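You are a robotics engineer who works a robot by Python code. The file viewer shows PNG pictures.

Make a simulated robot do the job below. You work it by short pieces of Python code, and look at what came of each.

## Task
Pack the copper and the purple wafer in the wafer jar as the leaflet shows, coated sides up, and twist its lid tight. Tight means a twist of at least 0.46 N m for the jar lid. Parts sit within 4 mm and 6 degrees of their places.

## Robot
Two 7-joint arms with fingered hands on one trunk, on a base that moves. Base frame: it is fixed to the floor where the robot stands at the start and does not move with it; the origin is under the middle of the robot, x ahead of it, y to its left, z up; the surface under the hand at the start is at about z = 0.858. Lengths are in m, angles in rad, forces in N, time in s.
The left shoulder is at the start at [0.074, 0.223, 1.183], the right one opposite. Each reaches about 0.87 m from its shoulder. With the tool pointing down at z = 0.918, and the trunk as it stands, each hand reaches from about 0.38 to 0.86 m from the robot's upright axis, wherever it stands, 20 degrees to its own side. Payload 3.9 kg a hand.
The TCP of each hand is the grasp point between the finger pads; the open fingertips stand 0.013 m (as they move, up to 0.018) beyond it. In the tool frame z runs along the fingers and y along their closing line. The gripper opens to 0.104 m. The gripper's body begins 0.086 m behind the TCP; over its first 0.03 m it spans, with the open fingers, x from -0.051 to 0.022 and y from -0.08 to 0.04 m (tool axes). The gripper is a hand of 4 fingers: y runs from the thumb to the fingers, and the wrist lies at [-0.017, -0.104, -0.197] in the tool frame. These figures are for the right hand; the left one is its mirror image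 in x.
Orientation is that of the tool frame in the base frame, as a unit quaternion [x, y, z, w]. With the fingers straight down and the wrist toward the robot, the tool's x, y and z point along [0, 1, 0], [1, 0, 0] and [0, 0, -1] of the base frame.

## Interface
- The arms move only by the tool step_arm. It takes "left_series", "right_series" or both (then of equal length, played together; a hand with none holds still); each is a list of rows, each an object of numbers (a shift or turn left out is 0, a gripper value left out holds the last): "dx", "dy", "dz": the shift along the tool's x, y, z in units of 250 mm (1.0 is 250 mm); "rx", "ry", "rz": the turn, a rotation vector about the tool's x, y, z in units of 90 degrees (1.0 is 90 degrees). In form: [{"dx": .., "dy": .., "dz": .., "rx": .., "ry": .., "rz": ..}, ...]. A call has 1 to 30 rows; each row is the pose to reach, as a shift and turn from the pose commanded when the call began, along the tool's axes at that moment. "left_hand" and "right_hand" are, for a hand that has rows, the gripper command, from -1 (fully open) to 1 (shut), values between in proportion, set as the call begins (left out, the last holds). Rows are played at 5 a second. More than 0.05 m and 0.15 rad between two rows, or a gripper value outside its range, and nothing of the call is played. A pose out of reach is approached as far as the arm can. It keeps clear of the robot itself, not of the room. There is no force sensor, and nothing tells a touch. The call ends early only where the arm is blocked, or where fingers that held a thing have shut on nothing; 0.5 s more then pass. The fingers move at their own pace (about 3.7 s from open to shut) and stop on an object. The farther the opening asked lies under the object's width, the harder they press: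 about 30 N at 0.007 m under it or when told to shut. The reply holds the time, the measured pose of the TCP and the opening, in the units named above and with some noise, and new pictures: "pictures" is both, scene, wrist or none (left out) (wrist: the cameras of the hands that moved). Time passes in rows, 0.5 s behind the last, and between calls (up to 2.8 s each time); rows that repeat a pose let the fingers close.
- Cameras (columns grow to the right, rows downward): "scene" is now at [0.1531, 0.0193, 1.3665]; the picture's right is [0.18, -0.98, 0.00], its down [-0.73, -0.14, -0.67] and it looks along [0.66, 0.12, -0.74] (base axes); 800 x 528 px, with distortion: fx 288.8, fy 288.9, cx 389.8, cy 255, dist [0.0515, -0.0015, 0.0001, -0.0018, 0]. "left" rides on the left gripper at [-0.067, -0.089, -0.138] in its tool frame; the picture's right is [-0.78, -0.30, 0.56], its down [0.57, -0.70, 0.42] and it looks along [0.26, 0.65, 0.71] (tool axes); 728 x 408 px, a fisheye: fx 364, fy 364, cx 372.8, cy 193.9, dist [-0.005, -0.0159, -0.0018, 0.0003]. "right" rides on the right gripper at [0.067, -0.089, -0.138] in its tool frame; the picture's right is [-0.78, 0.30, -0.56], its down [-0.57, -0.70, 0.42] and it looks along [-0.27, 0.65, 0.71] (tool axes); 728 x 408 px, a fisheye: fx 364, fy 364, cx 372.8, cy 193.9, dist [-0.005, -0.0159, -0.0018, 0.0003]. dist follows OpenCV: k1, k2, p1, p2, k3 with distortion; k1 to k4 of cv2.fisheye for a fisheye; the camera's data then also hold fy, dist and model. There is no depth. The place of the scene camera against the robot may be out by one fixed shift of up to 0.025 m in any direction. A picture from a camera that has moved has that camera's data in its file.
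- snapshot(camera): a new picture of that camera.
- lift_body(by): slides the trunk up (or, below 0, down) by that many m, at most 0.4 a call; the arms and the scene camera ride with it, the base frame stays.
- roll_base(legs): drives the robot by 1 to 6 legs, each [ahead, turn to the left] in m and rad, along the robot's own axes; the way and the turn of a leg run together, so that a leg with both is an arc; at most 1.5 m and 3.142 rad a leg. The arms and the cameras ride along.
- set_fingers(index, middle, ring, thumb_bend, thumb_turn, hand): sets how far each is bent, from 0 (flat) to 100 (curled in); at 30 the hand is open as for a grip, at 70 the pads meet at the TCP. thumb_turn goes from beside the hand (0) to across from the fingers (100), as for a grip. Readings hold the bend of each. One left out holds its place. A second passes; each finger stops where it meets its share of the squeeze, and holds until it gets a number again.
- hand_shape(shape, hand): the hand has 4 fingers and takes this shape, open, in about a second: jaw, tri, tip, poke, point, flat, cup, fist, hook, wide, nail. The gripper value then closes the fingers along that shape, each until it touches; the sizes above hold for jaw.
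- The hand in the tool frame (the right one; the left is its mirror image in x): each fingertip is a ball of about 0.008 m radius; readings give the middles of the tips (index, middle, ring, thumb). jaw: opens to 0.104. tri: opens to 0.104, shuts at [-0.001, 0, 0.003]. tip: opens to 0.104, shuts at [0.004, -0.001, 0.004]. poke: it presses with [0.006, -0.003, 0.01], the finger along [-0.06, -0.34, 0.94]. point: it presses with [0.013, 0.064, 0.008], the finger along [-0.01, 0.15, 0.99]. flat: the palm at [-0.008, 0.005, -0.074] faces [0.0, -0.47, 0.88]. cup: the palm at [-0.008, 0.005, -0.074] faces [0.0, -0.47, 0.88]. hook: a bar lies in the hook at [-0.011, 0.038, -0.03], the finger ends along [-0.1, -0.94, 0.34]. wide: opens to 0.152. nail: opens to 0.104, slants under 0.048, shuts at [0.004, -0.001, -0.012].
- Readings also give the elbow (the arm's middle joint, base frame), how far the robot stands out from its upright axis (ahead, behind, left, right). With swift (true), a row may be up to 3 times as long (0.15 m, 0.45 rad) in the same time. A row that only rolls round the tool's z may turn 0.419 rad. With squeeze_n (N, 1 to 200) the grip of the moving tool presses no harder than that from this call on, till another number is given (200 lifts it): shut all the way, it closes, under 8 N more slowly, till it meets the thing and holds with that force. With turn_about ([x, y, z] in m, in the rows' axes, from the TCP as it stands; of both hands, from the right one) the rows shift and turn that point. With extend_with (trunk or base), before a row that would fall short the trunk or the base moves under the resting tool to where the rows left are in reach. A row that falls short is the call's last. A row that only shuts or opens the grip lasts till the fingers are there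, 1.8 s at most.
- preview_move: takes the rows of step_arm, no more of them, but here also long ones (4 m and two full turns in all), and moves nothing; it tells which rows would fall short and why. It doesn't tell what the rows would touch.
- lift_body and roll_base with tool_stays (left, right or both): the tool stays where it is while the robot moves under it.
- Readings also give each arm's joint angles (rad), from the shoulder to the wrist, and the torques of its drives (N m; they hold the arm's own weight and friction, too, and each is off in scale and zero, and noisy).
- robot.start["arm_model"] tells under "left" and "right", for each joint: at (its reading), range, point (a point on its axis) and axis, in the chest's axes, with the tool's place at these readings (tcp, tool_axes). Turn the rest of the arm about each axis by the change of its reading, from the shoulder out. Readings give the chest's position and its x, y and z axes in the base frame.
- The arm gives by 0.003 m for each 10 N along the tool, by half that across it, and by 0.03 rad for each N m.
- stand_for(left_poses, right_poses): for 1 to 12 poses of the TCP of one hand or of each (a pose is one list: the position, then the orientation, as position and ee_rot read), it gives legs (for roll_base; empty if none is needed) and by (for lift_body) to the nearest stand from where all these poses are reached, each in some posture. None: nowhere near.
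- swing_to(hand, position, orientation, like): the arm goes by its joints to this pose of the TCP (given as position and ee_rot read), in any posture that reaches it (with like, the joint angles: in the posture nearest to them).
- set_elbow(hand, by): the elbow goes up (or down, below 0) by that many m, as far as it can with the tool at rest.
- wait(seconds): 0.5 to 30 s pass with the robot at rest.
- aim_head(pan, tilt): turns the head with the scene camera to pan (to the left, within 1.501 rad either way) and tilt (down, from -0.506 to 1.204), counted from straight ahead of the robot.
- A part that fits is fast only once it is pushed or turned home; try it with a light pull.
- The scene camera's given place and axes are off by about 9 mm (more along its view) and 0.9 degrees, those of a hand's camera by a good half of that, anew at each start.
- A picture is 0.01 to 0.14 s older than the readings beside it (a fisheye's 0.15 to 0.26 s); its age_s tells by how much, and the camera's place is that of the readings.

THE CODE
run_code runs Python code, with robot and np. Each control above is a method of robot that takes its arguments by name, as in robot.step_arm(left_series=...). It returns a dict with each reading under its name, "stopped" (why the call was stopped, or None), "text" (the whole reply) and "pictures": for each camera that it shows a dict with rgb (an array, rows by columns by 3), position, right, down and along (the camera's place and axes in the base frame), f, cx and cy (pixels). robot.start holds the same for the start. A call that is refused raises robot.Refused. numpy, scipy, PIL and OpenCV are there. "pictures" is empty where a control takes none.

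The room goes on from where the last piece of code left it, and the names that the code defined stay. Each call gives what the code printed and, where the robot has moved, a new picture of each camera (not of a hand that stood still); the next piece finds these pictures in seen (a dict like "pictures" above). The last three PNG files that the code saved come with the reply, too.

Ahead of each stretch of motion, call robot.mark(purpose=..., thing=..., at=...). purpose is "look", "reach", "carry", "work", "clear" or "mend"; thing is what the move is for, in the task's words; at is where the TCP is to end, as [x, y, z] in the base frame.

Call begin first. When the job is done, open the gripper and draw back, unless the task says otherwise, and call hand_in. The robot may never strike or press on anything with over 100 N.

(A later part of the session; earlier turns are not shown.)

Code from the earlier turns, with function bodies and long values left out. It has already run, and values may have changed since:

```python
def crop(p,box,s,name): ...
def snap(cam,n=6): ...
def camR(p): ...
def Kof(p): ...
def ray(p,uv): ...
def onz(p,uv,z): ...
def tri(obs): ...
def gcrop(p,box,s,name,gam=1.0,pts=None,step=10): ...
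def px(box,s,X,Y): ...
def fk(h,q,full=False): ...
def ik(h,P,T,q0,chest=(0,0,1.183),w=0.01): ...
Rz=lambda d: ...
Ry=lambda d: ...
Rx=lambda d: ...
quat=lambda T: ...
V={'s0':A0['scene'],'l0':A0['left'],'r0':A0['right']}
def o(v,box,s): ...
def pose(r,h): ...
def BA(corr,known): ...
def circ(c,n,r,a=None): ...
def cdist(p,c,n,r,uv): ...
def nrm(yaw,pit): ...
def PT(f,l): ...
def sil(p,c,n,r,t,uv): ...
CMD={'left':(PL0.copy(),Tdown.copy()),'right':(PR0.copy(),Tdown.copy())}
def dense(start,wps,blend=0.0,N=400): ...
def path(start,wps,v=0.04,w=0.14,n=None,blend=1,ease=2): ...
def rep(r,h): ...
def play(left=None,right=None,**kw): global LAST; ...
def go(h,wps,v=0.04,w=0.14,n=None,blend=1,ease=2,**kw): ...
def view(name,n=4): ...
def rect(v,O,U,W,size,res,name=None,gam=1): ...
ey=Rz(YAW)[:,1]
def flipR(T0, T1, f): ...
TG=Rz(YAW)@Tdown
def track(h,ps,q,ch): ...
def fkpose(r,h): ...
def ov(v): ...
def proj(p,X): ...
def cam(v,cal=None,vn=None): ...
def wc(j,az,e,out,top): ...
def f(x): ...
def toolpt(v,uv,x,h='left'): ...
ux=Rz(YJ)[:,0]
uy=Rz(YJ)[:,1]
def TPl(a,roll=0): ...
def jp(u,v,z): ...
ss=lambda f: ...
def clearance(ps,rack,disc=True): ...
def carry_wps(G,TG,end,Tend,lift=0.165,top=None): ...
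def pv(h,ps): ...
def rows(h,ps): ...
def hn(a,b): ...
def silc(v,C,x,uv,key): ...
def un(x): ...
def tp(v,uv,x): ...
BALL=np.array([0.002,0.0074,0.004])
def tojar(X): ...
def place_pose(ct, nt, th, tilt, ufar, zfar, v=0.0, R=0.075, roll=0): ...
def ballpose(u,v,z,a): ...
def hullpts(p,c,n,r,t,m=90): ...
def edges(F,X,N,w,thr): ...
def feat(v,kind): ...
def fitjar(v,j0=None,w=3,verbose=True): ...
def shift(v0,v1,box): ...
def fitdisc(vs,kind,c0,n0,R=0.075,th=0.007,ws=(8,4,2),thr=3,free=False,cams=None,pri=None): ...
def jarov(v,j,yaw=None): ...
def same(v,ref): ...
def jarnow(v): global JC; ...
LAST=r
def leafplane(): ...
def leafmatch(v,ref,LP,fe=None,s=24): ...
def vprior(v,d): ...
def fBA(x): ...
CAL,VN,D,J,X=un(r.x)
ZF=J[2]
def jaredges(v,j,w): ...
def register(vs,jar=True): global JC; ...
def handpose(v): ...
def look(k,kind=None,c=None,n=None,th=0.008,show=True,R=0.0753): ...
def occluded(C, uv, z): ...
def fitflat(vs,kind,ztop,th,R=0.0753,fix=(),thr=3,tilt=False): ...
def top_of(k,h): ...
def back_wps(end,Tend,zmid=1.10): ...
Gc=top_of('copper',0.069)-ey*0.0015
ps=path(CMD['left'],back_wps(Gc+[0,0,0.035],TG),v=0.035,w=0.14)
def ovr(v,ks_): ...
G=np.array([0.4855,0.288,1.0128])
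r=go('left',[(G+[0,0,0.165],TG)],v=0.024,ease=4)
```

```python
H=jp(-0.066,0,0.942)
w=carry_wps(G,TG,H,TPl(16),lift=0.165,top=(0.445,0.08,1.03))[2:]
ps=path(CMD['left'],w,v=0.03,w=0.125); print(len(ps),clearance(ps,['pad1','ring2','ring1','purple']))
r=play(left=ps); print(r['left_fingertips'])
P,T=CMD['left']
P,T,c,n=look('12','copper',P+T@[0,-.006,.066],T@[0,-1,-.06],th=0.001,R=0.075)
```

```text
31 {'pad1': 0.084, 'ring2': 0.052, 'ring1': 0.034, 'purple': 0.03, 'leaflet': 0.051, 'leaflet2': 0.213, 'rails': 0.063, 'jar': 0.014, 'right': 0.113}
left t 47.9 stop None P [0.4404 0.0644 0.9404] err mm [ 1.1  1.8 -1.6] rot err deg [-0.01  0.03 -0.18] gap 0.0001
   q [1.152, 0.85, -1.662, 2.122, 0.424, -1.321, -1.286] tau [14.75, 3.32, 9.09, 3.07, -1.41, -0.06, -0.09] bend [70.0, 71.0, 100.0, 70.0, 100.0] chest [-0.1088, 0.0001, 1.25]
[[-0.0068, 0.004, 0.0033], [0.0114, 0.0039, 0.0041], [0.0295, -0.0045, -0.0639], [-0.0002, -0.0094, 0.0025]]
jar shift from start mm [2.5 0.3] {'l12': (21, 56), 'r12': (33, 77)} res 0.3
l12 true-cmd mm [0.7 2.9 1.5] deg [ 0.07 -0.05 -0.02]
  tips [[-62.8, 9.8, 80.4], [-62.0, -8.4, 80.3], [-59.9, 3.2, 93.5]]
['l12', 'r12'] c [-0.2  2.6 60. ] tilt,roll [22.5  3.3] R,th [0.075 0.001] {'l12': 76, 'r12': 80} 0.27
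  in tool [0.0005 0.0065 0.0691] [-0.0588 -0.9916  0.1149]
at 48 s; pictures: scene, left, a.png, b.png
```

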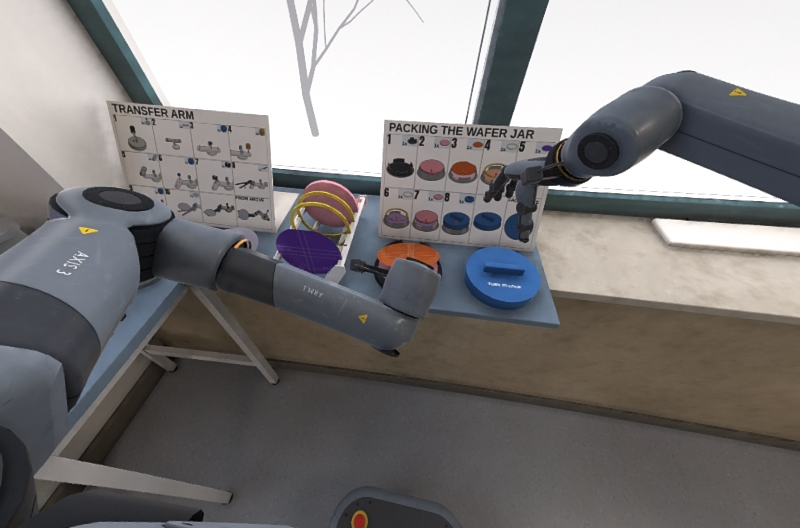

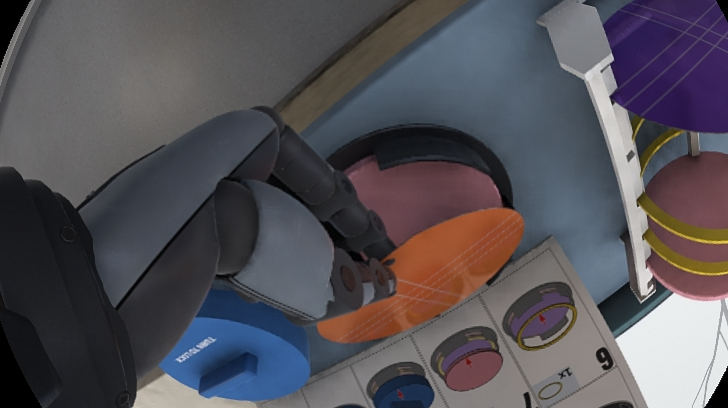

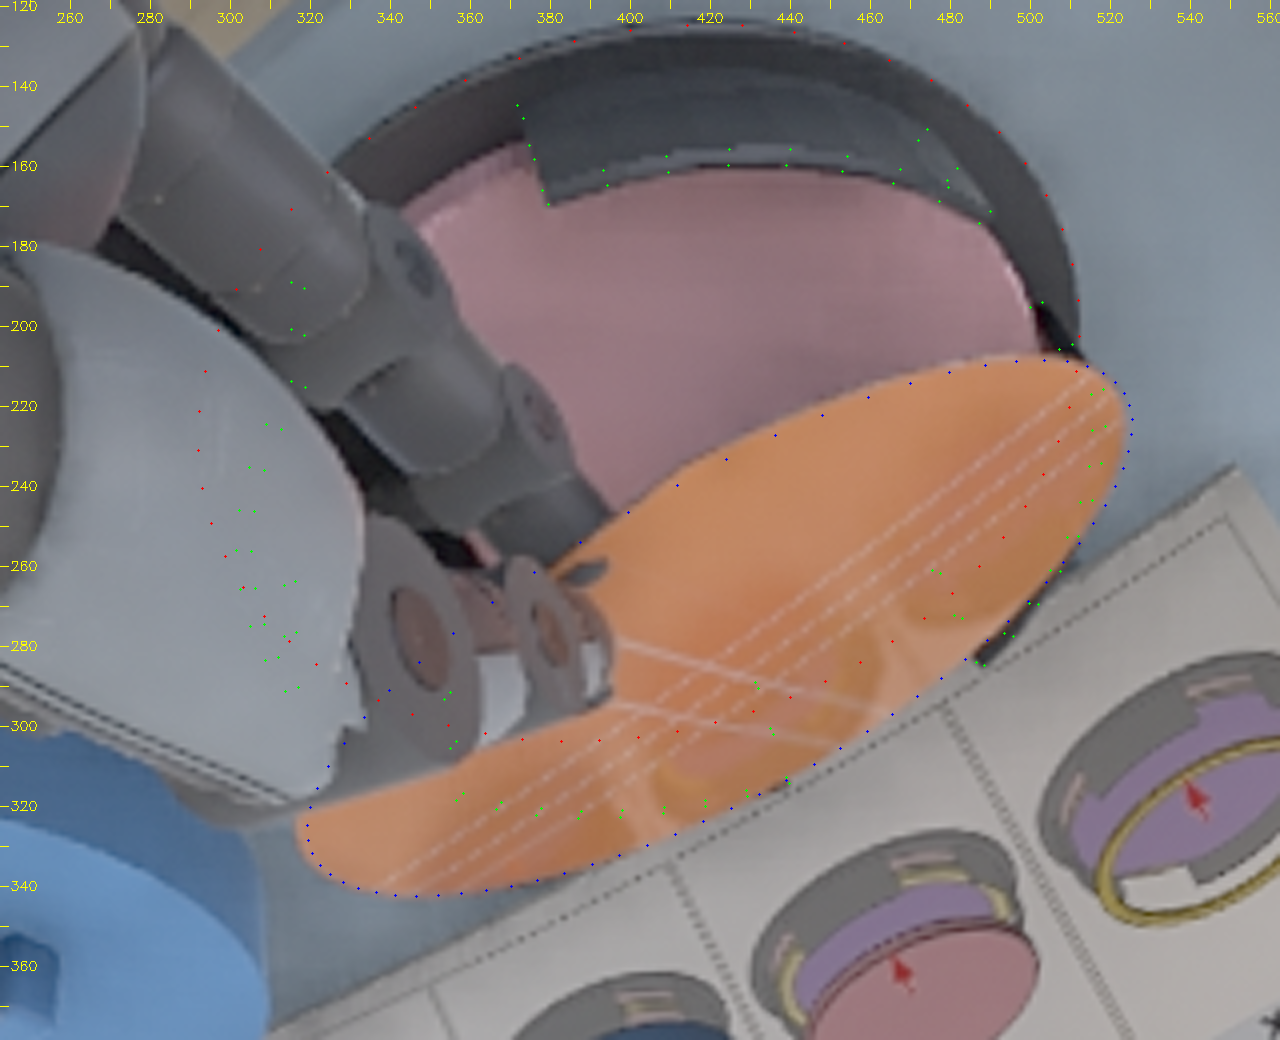

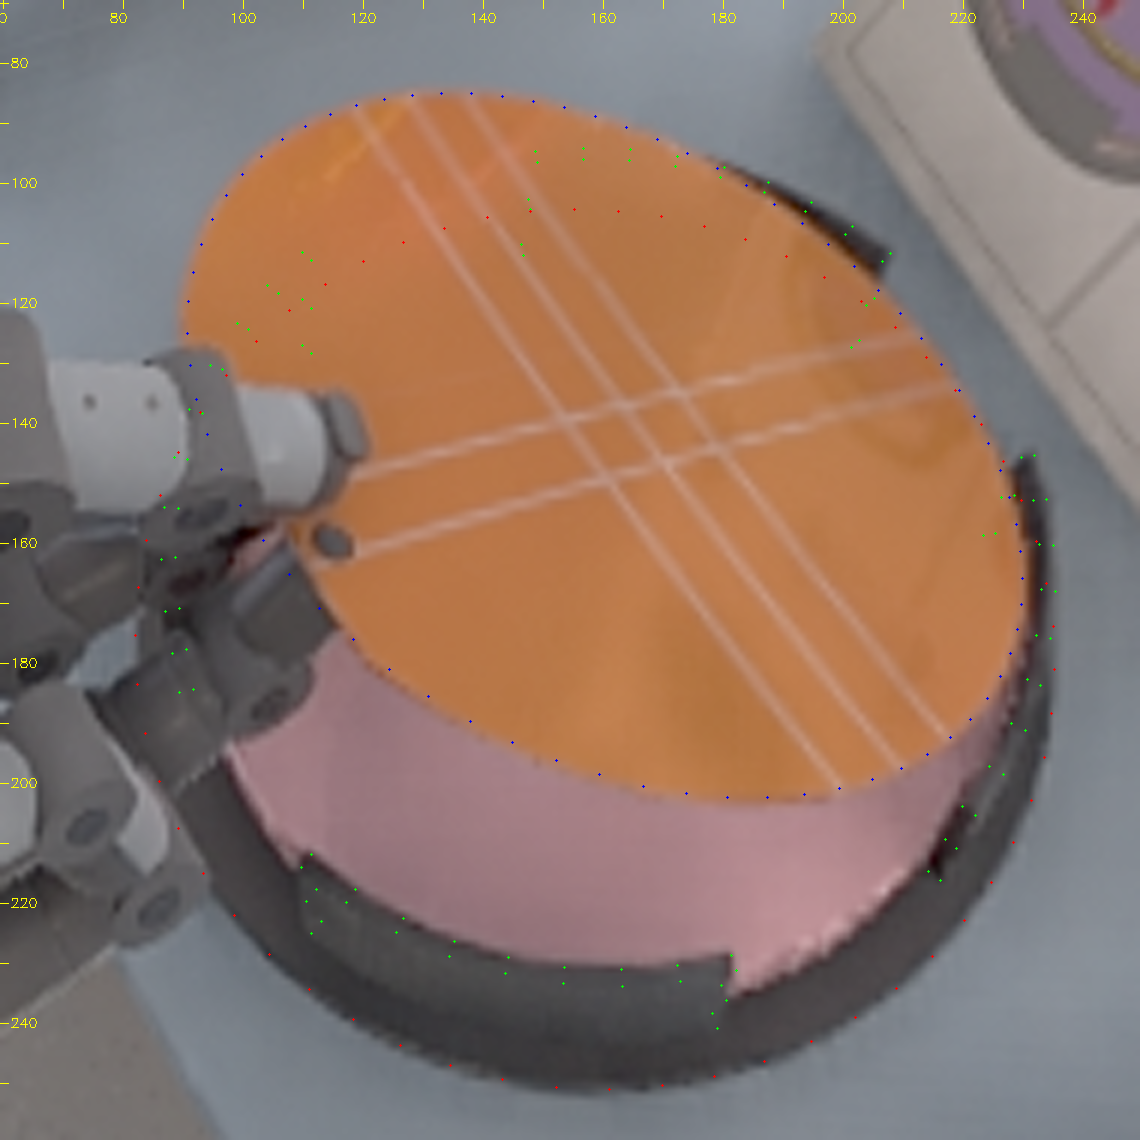

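```python
def setup(P,T,c,n,th,s,near,uf=0.0748):
    global BALL,K
    CMD['left']=(P,T); tips=np.array(LAST['left_fingertips']); BALL=tips[:2].mean(0)
    f_=ux-n*(ux@n); f_/=np.linalg.norm(f_); B=P+T@BALL
    z=T[:,2]; a0=np.degrees(np.arctan2(-z[2],z@ux)); t0=np.degrees(np.arcsin(-f_[2]))
    K=dict(l0=0.075+(c-B)@f_,L=0.075+near,a0=a0,t0=t0,s=s,uf=uf,off=(c-B)@n-th/2,vb=float(-((TPl(a0)@T.T@(c-B))@uy)))
    print({k:round(float(v),4) for k,v in K.items()})
def rest(a,zb=None,t=None,r=0.008,du=0):
    # no-slip hand pose with the far edge on the stack and the near edge on the fingertips
    def B(t):
        l=K['l0']+0.008*np.radians((a-t)-(K['a0']-K['t0'])); g=np.radians(t)+max(0,l-K['L'])/0.008; l=min(l,K['L']); tr=np.radians(t)
        return K['uf']-l*np.cos(tr)-r*np.sin(g),K['s']+l*np.sin(tr)-r*np.cos(g)
    if t is None:
        from scipy.optimize import brentq
        t=brentq(lambda t:B(t)[1]-zb,0,40)
    u,z=B(t); print('  a %.0f tilt %.1f ball u %.1f z %.1f'%(a,t,(u+du)*1e3,z*1e3))
    return ballpose(u+du,K['vb'],ZF+z,a)
setup(P,T,c,n,0.001,0.0104,0.0692)
p0=rest(16,t=K['t0'],r=K['off'])
w=[(p0[0]+[-0.003,0,0.012],p0[1]),p0,rest(18,0.045,r=K['off']),rest(22,0.033,r=K['off'])]
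r=go('left',w,v=0.005,w=0.03); print(r['left_fingertips'])
P,T,c,n=look('13','copper',jp(0.001,0,ZF+.026),hn(.21,0),th=0.001,R=0.075)
```

```text
{'l0': 0.1402, 'L': 0.1442, 'a0': 15.9484, 't0': 22.4695, 's': 0.0104, 'uf': 0.0748, 'off': 0.0046, 'vb': -0.0018}
  a 16 tilt 22.5 ball u -56.6 z 59.7
  a 18 tilt 16.0 ball u -62.4 z 45.0
  a 22 tilt 11.0 ball u -66.2 z 33.0
left t 50.9 stop None P [0.4346 0.0602 0.8946] err mm [-2.3 -2.6 -1.7] rot err deg [ 0.1  -0.03 -0.18] gap 0.0001
   q [1.117, 0.796, -1.676, 2.032, 0.494, -1.258, -1.319] tau [14.42, 2.89, 8.61, 2.66, -1.28, 0.02, -0.07] bend [70.0, 71.0, 100.0, 70.0, 100.0] chest [-0.1089, 0.0, 1.25]
[[-0.0068, 0.004, 0.0033], [0.0114, 0.0039, 0.0041], [0.0295, -0.0045, -0.0639], [-0.0002, -0.0094, 0.0025]]
jar shift from start mm [ 4.5 -0.8] {'l13': (4, 61), 'r13': (33, 97)} res 0.34
l13 true-cmd mm [-0.7 -3.2 -5.4] deg [ 0.23 -0.17  0.03]
  tips [[-69.3, 5.2, 27.7], [-68.5, -13.0, 27.4], [-65.1, -1.4, 40.4]]
['l13', 'r13'] c [-3.8 -0.7 23.4] tilt,roll [9.8 1.8] R,th [0.075 0.001] {'l13': 74, 'r13': 82} 0.21
  in tool [-0.0008 -0.0164  0.0657] [-0.0352 -0.9774 -0.2082]
at 51 s; pictures: scene, left, a.png, b.png
```

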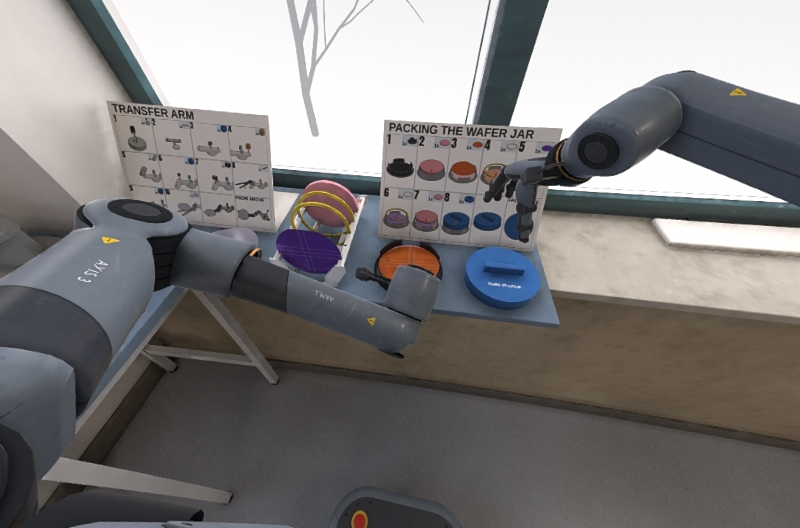

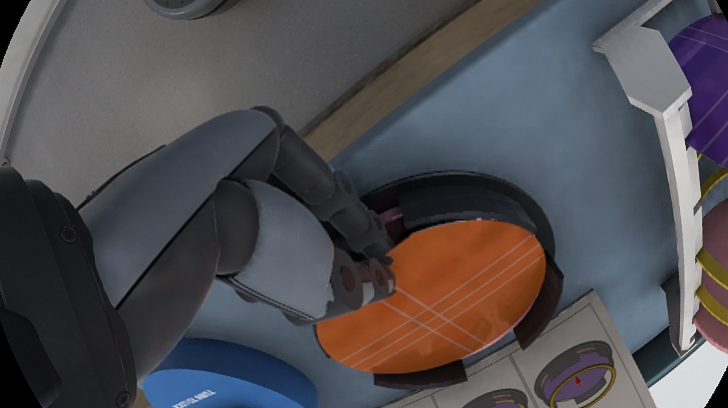

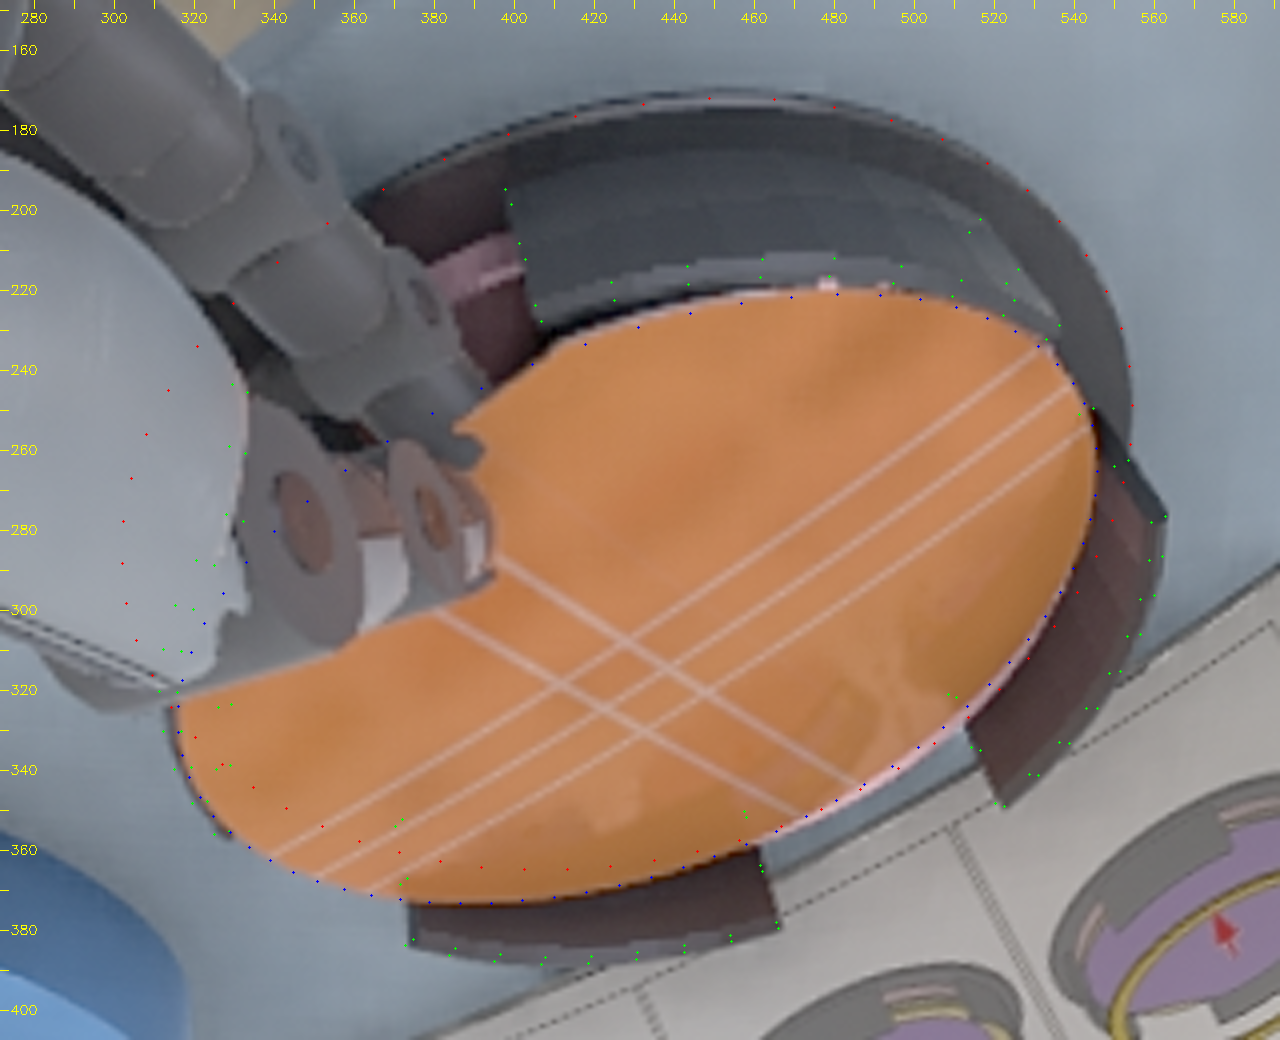

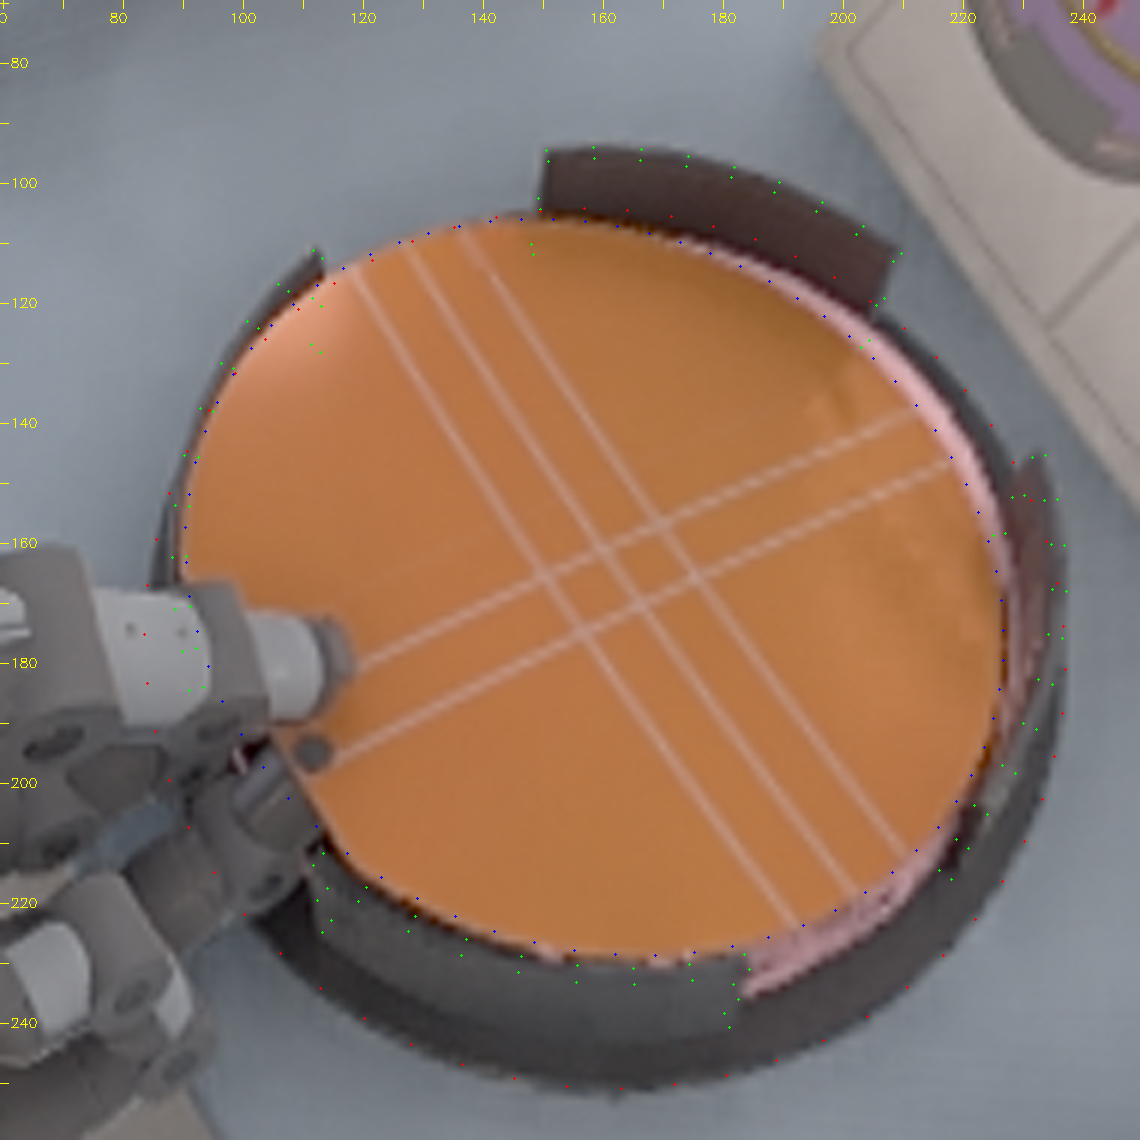

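```python
CMD['left']=(CMD['left'][0]+[-0.0012,-0.0028,-0.003],CMD['left'][1])
P,T=CMD['left']
r=go('left',[(P+ux*0.004+uy*0.001,T)],v=0.002); print(r['left_fingertips'])
P,T,c,n=look('14','copper',c+ux*.003,n,th=0.001,R=0.075)
```

```text
left t 52.2 stop None P [0.4394 0.0606 0.8944] err mm [-0.3 -0.5  1.1] rot err deg [ 0.14  0.15 -0.24] gap 0.0001
   q [1.119, 0.794, -1.672, 2.019, 0.499, -1.25, -1.326] tau [15.2, 3.24, 9.02, 2.81, -1.16, 0.01, -0.12] bend [70.0, 71.0, 100.0, 70.0, 100.0] chest [-0.109, 0.0002, 1.25]
[[-0.0068, 0.004, 0.0033], [0.0114, 0.0039, 0.0041], [0.0295, -0.0045, -0.0639], [-0.001, -0.0089, 0.0027]]
jar shift from start mm [ 4.7 -0.7] {'l14': (4, 62), 'r14': (33, 96)} res 0.36
l14 true-cmd mm [-1.1 -1.8 -0.1] deg [0.26 0.27 0.03]
  tips [[-67.2, 4.9, 30.1], [-66.5, -13.3, 29.8], [-62.9, -1.0, 42.2]]
['l14', 'r14'] c [-0.4  0.4 23.7] tilt,roll [9.9 2. ] R,th [0.075 0.001] {'l14': 74, 'r14': 81} 0.17
  in tool [-0.0022 -0.0155  0.0676] [-0.0402 -0.9762 -0.213 ]
at 52 s; pictures: scene, left, a.png, b.png
```

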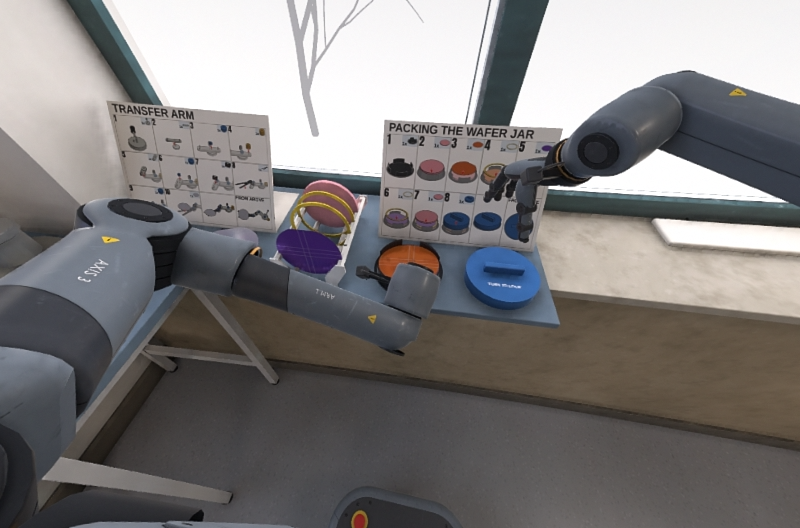

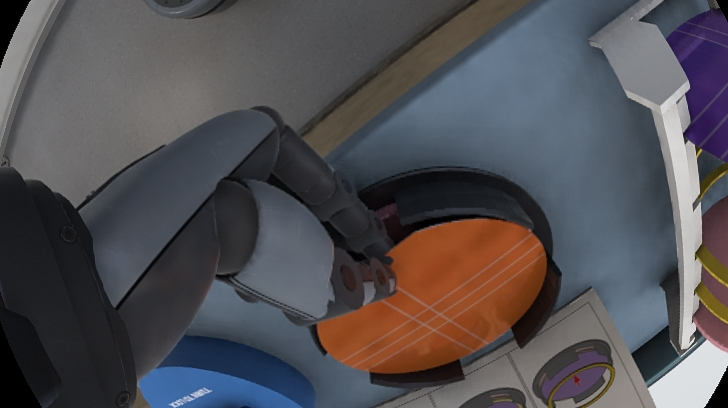

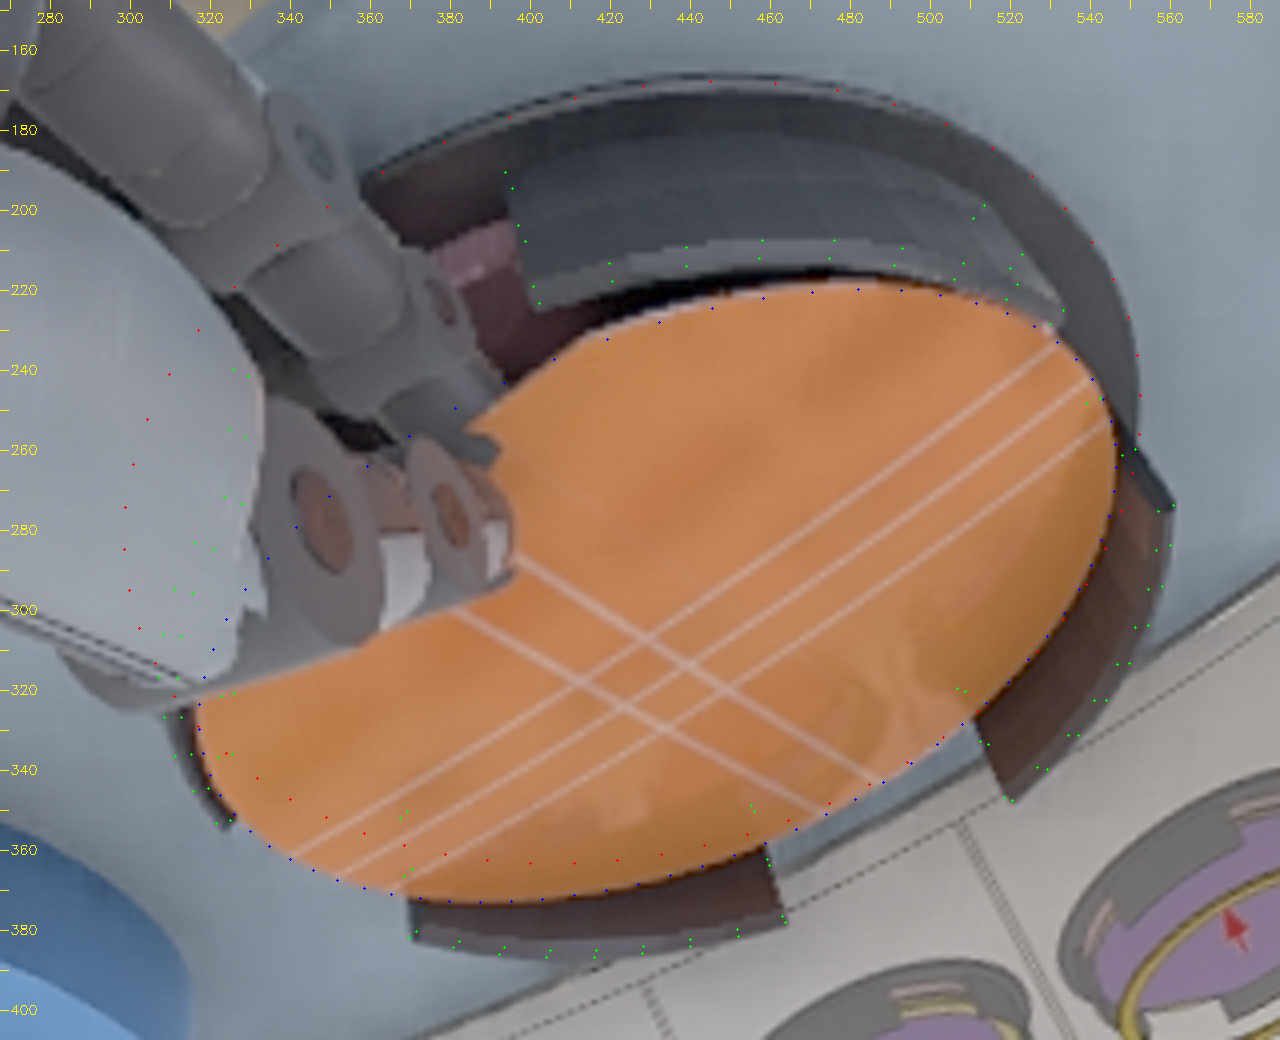

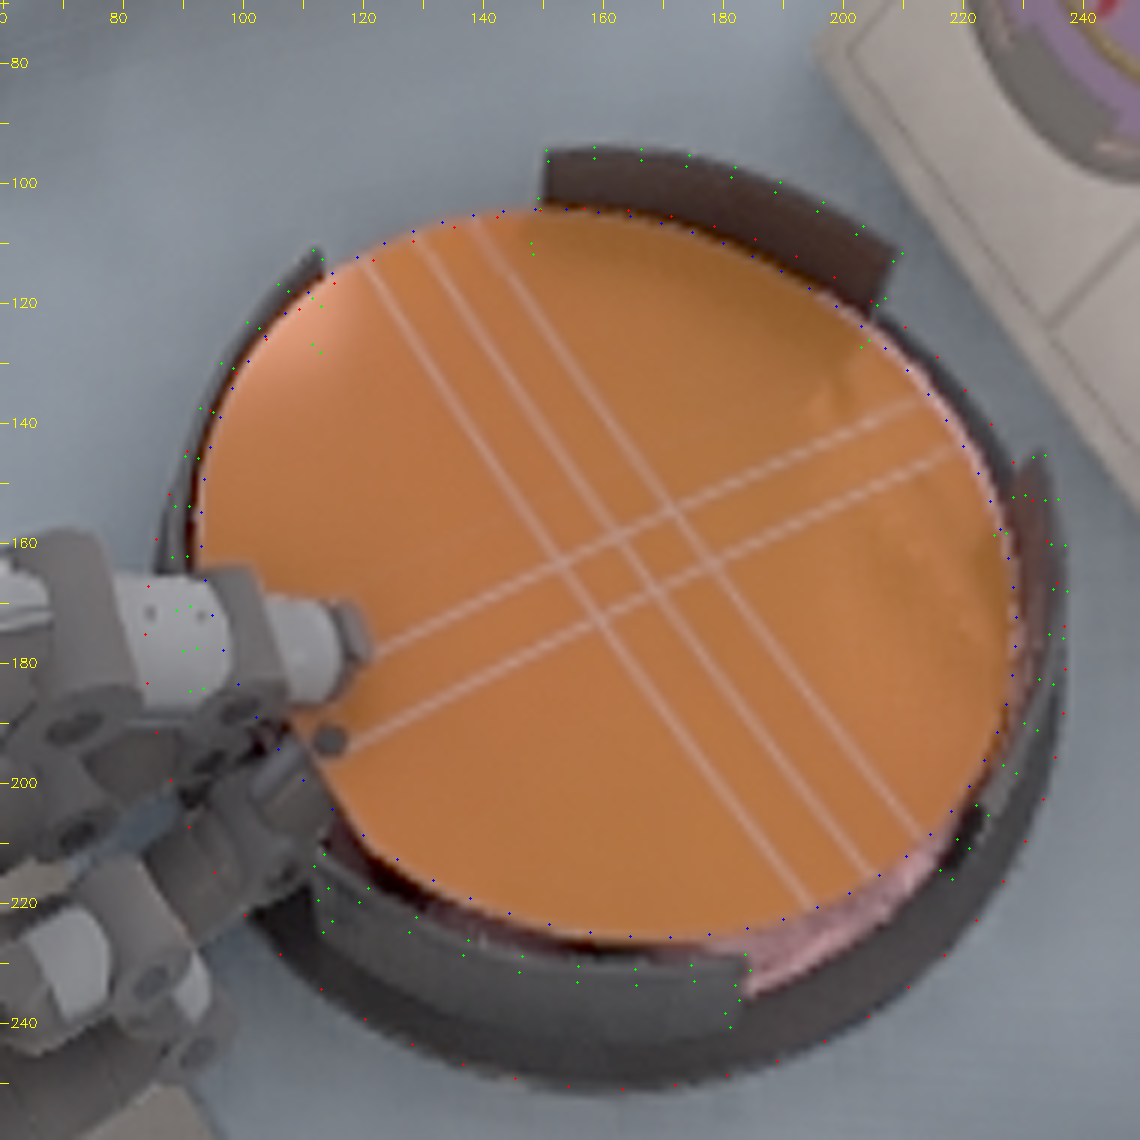

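```python
Pc,Tc=CMD['left']; Pc=Pc+[-0.0005,-0.001,0.0005]
setup(Pc,Tc,c,n,0.001,0.0104,0.0692,uf=0.0745); K['vb']=-0.0025
r=robot.set_fingers(thumb_bend=48,hand='left'); LAST=r; print(r['left_fingertips'],r['left_bend'])
BALL=np.array(r['left_fingertips'])[:2].mean(0); print(tojar(Pc+Tc@BALL))
w=[rest(33,0.028),rest(44,0.0245),rest(54,0.022)]
pv('left',w)
r=go('left',w,v=0.004,w=0.045); print(r['left_fingertips'])
P,T,c,n=look('15','copper',jp(0,0,ZF+.02),hn(.12,0),th=0.001,R=0.075)
```

```text
{'l0': 0.1409, 'L': 0.1442, 'a0': 22.0, 't0': 9.9387, 's': 0.0104, 'uf': 0.0745, 'off': 0.0043, 'vb': -0.0038}
[[-0.0068, 0.004, 0.0033], [0.0114, 0.0039, 0.0041], [0.0295, -0.0045, -0.0639], [0.0029, -0.0271, 0.0049]] [70.0, 71.0, 100.0, 69.0, 100.0]
[-66.1715  -3.4599  30.5   ]
  a 33 tilt 10.3 ball u -67.0 z 28.0
  a 44 tilt 8.8 ball u -69.2 z 24.5
  a 54 tilt 7.6 ball u -71.0 z 22.0
every row is in reach
left t 56.9 stop None P [0.438  0.0616 0.8864] err mm [0.7 0.6 0.8] rot err deg [ 0.04  0.08 -0.23] gap 0.0292
   q [1.227, 0.738, -1.48, 1.787, 1.344, -1.295, -1.789] tau [16.82, 4.27, 9.75, 1.72, -0.91, 0.05, -0.03] bend [70.0, 71.0, 100.0, 51.0, 100.0] chest [-0.1095, 0.0009, 1.2535]
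[[-0.0068, 0.004, 0.0033], [0.0114, 0.0039, 0.0041], [0.0295, -0.0045, -0.0639], [0.0046, -0.0381, 0.0037]]
jar shift from start mm [ 4.5 -1. ] {'l15': (0, 57), 'r15': (33, 82)} res 0.42
l15 true-cmd mm [ 0.3  1.6 -2.5] deg [ 0.05  0.25 -0.1 ]
  tips [[-70.7, 8.4, 19.8], [-70.2, -9.8, 19.2], [-36.3, -3.1, 44.1]]
['l15', 'r15'] c [ 1.8  0.1 18.8] tilt,roll [ 6.3 -0.8] R,th [0.075 0.001] {'l15': 44, 'r15': 72} 0.23
  in tool [ 0.0014 -0.0543  0.0465] [ 0.0122 -0.6704 -0.7419]
at 57 s; pictures: scene, left, a.png, b.png
```

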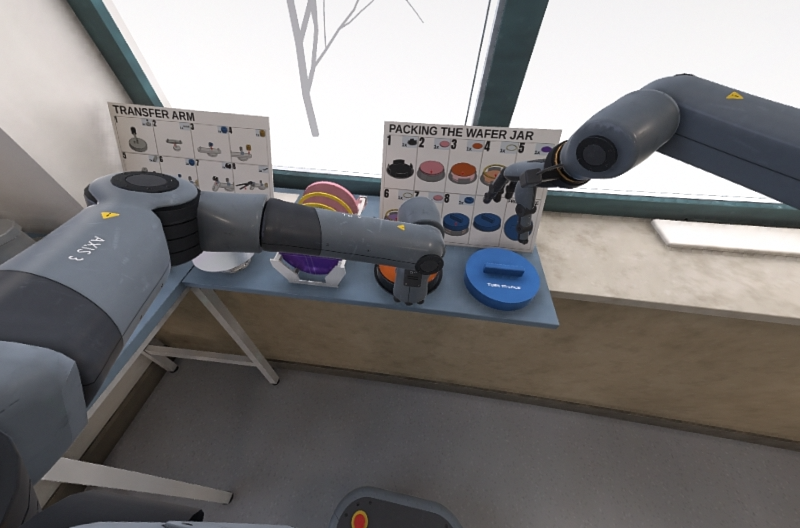

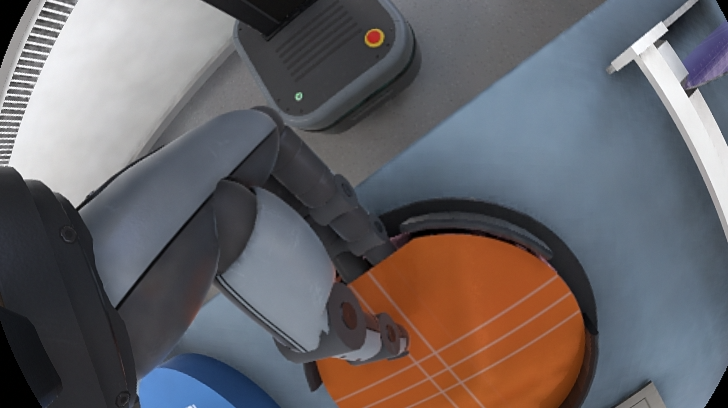

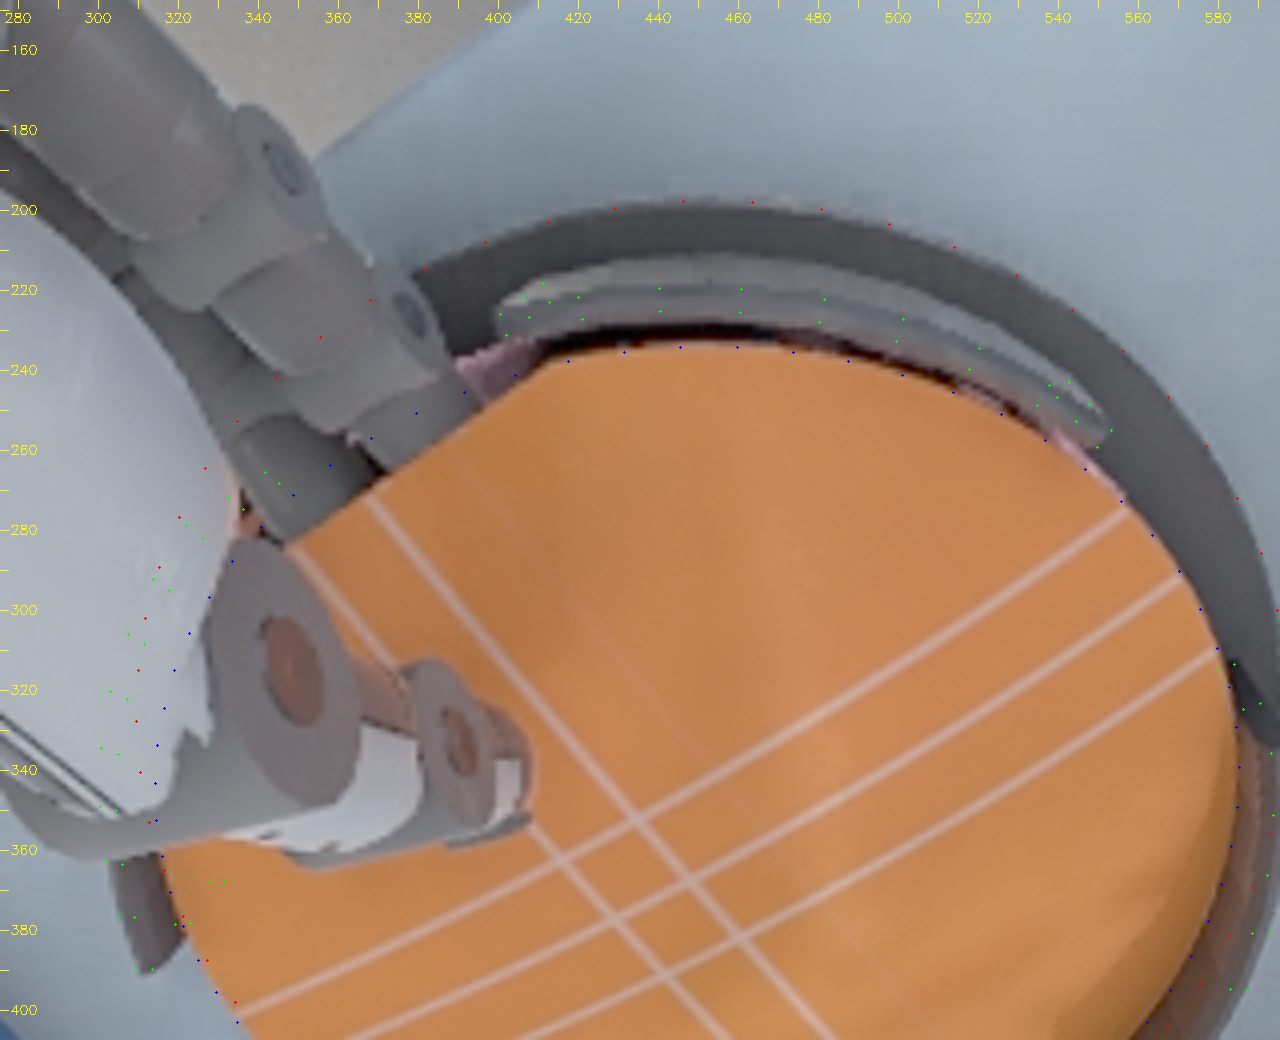

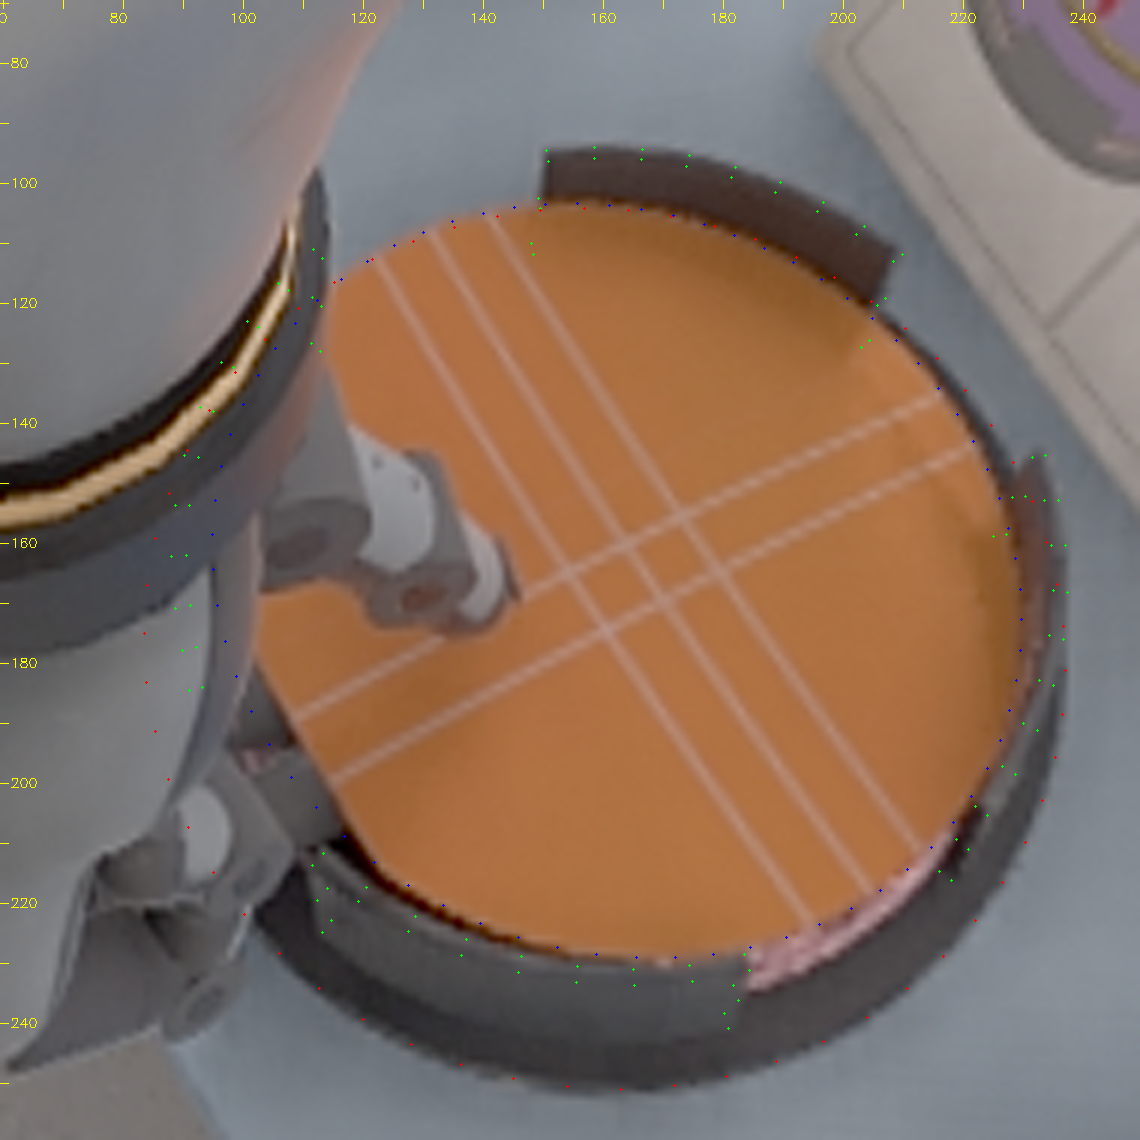

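```python
Pc,Tc=CMD['left']
robot.mark(purpose='clear',thing='copper wafer',at=(Pc-ux*.02).tolist())
r=go('left',[(Pc-ux*0.02,Tc)],v=0.003)
view('l16');view('r16');register(['l16','r16']);handpose('l16')
x=fitflat(['l16','r16'],'copper',ZF+.0114,.001,R=.075,fix=(3,4),tilt=True)
gcrop(V['r16'],(60,70,250,260),6,'b.png',0.55)
```

```text
left t 59.0 stop None P [0.4181 0.0613 0.8857] err mm [0.8 1.1 0.1] rot err deg [ 0.04 -0.07 -0.23] gap 0.0297
   q [1.215, 0.766, -1.487, 1.866, 1.318, -1.297, -1.735] tau [16.28, 4.04, 9.61, 1.97, -0.85, -0.01, -0.03] bend [70.0, 71.0, 100.0, 51.0, 100.0] chest [-0.1095, 0.001, 1.2535]
jar shift from start mm [ 4.3 -1.1] {'l16': (0, 56), 'r16': (33, 94)} res 0.36
l16 true-cmd mm [ 2.5  1.7 -3.2] deg [ 0.12 -0.22 -0.22]
copper top centre [ 0.8  0.  11.1] R,th [75.  1.] tilt [-0.8 -0.6] {'l16': 55, 'r16': 117} 0.2
at 59 s; pictures: scene, left, b.png
```

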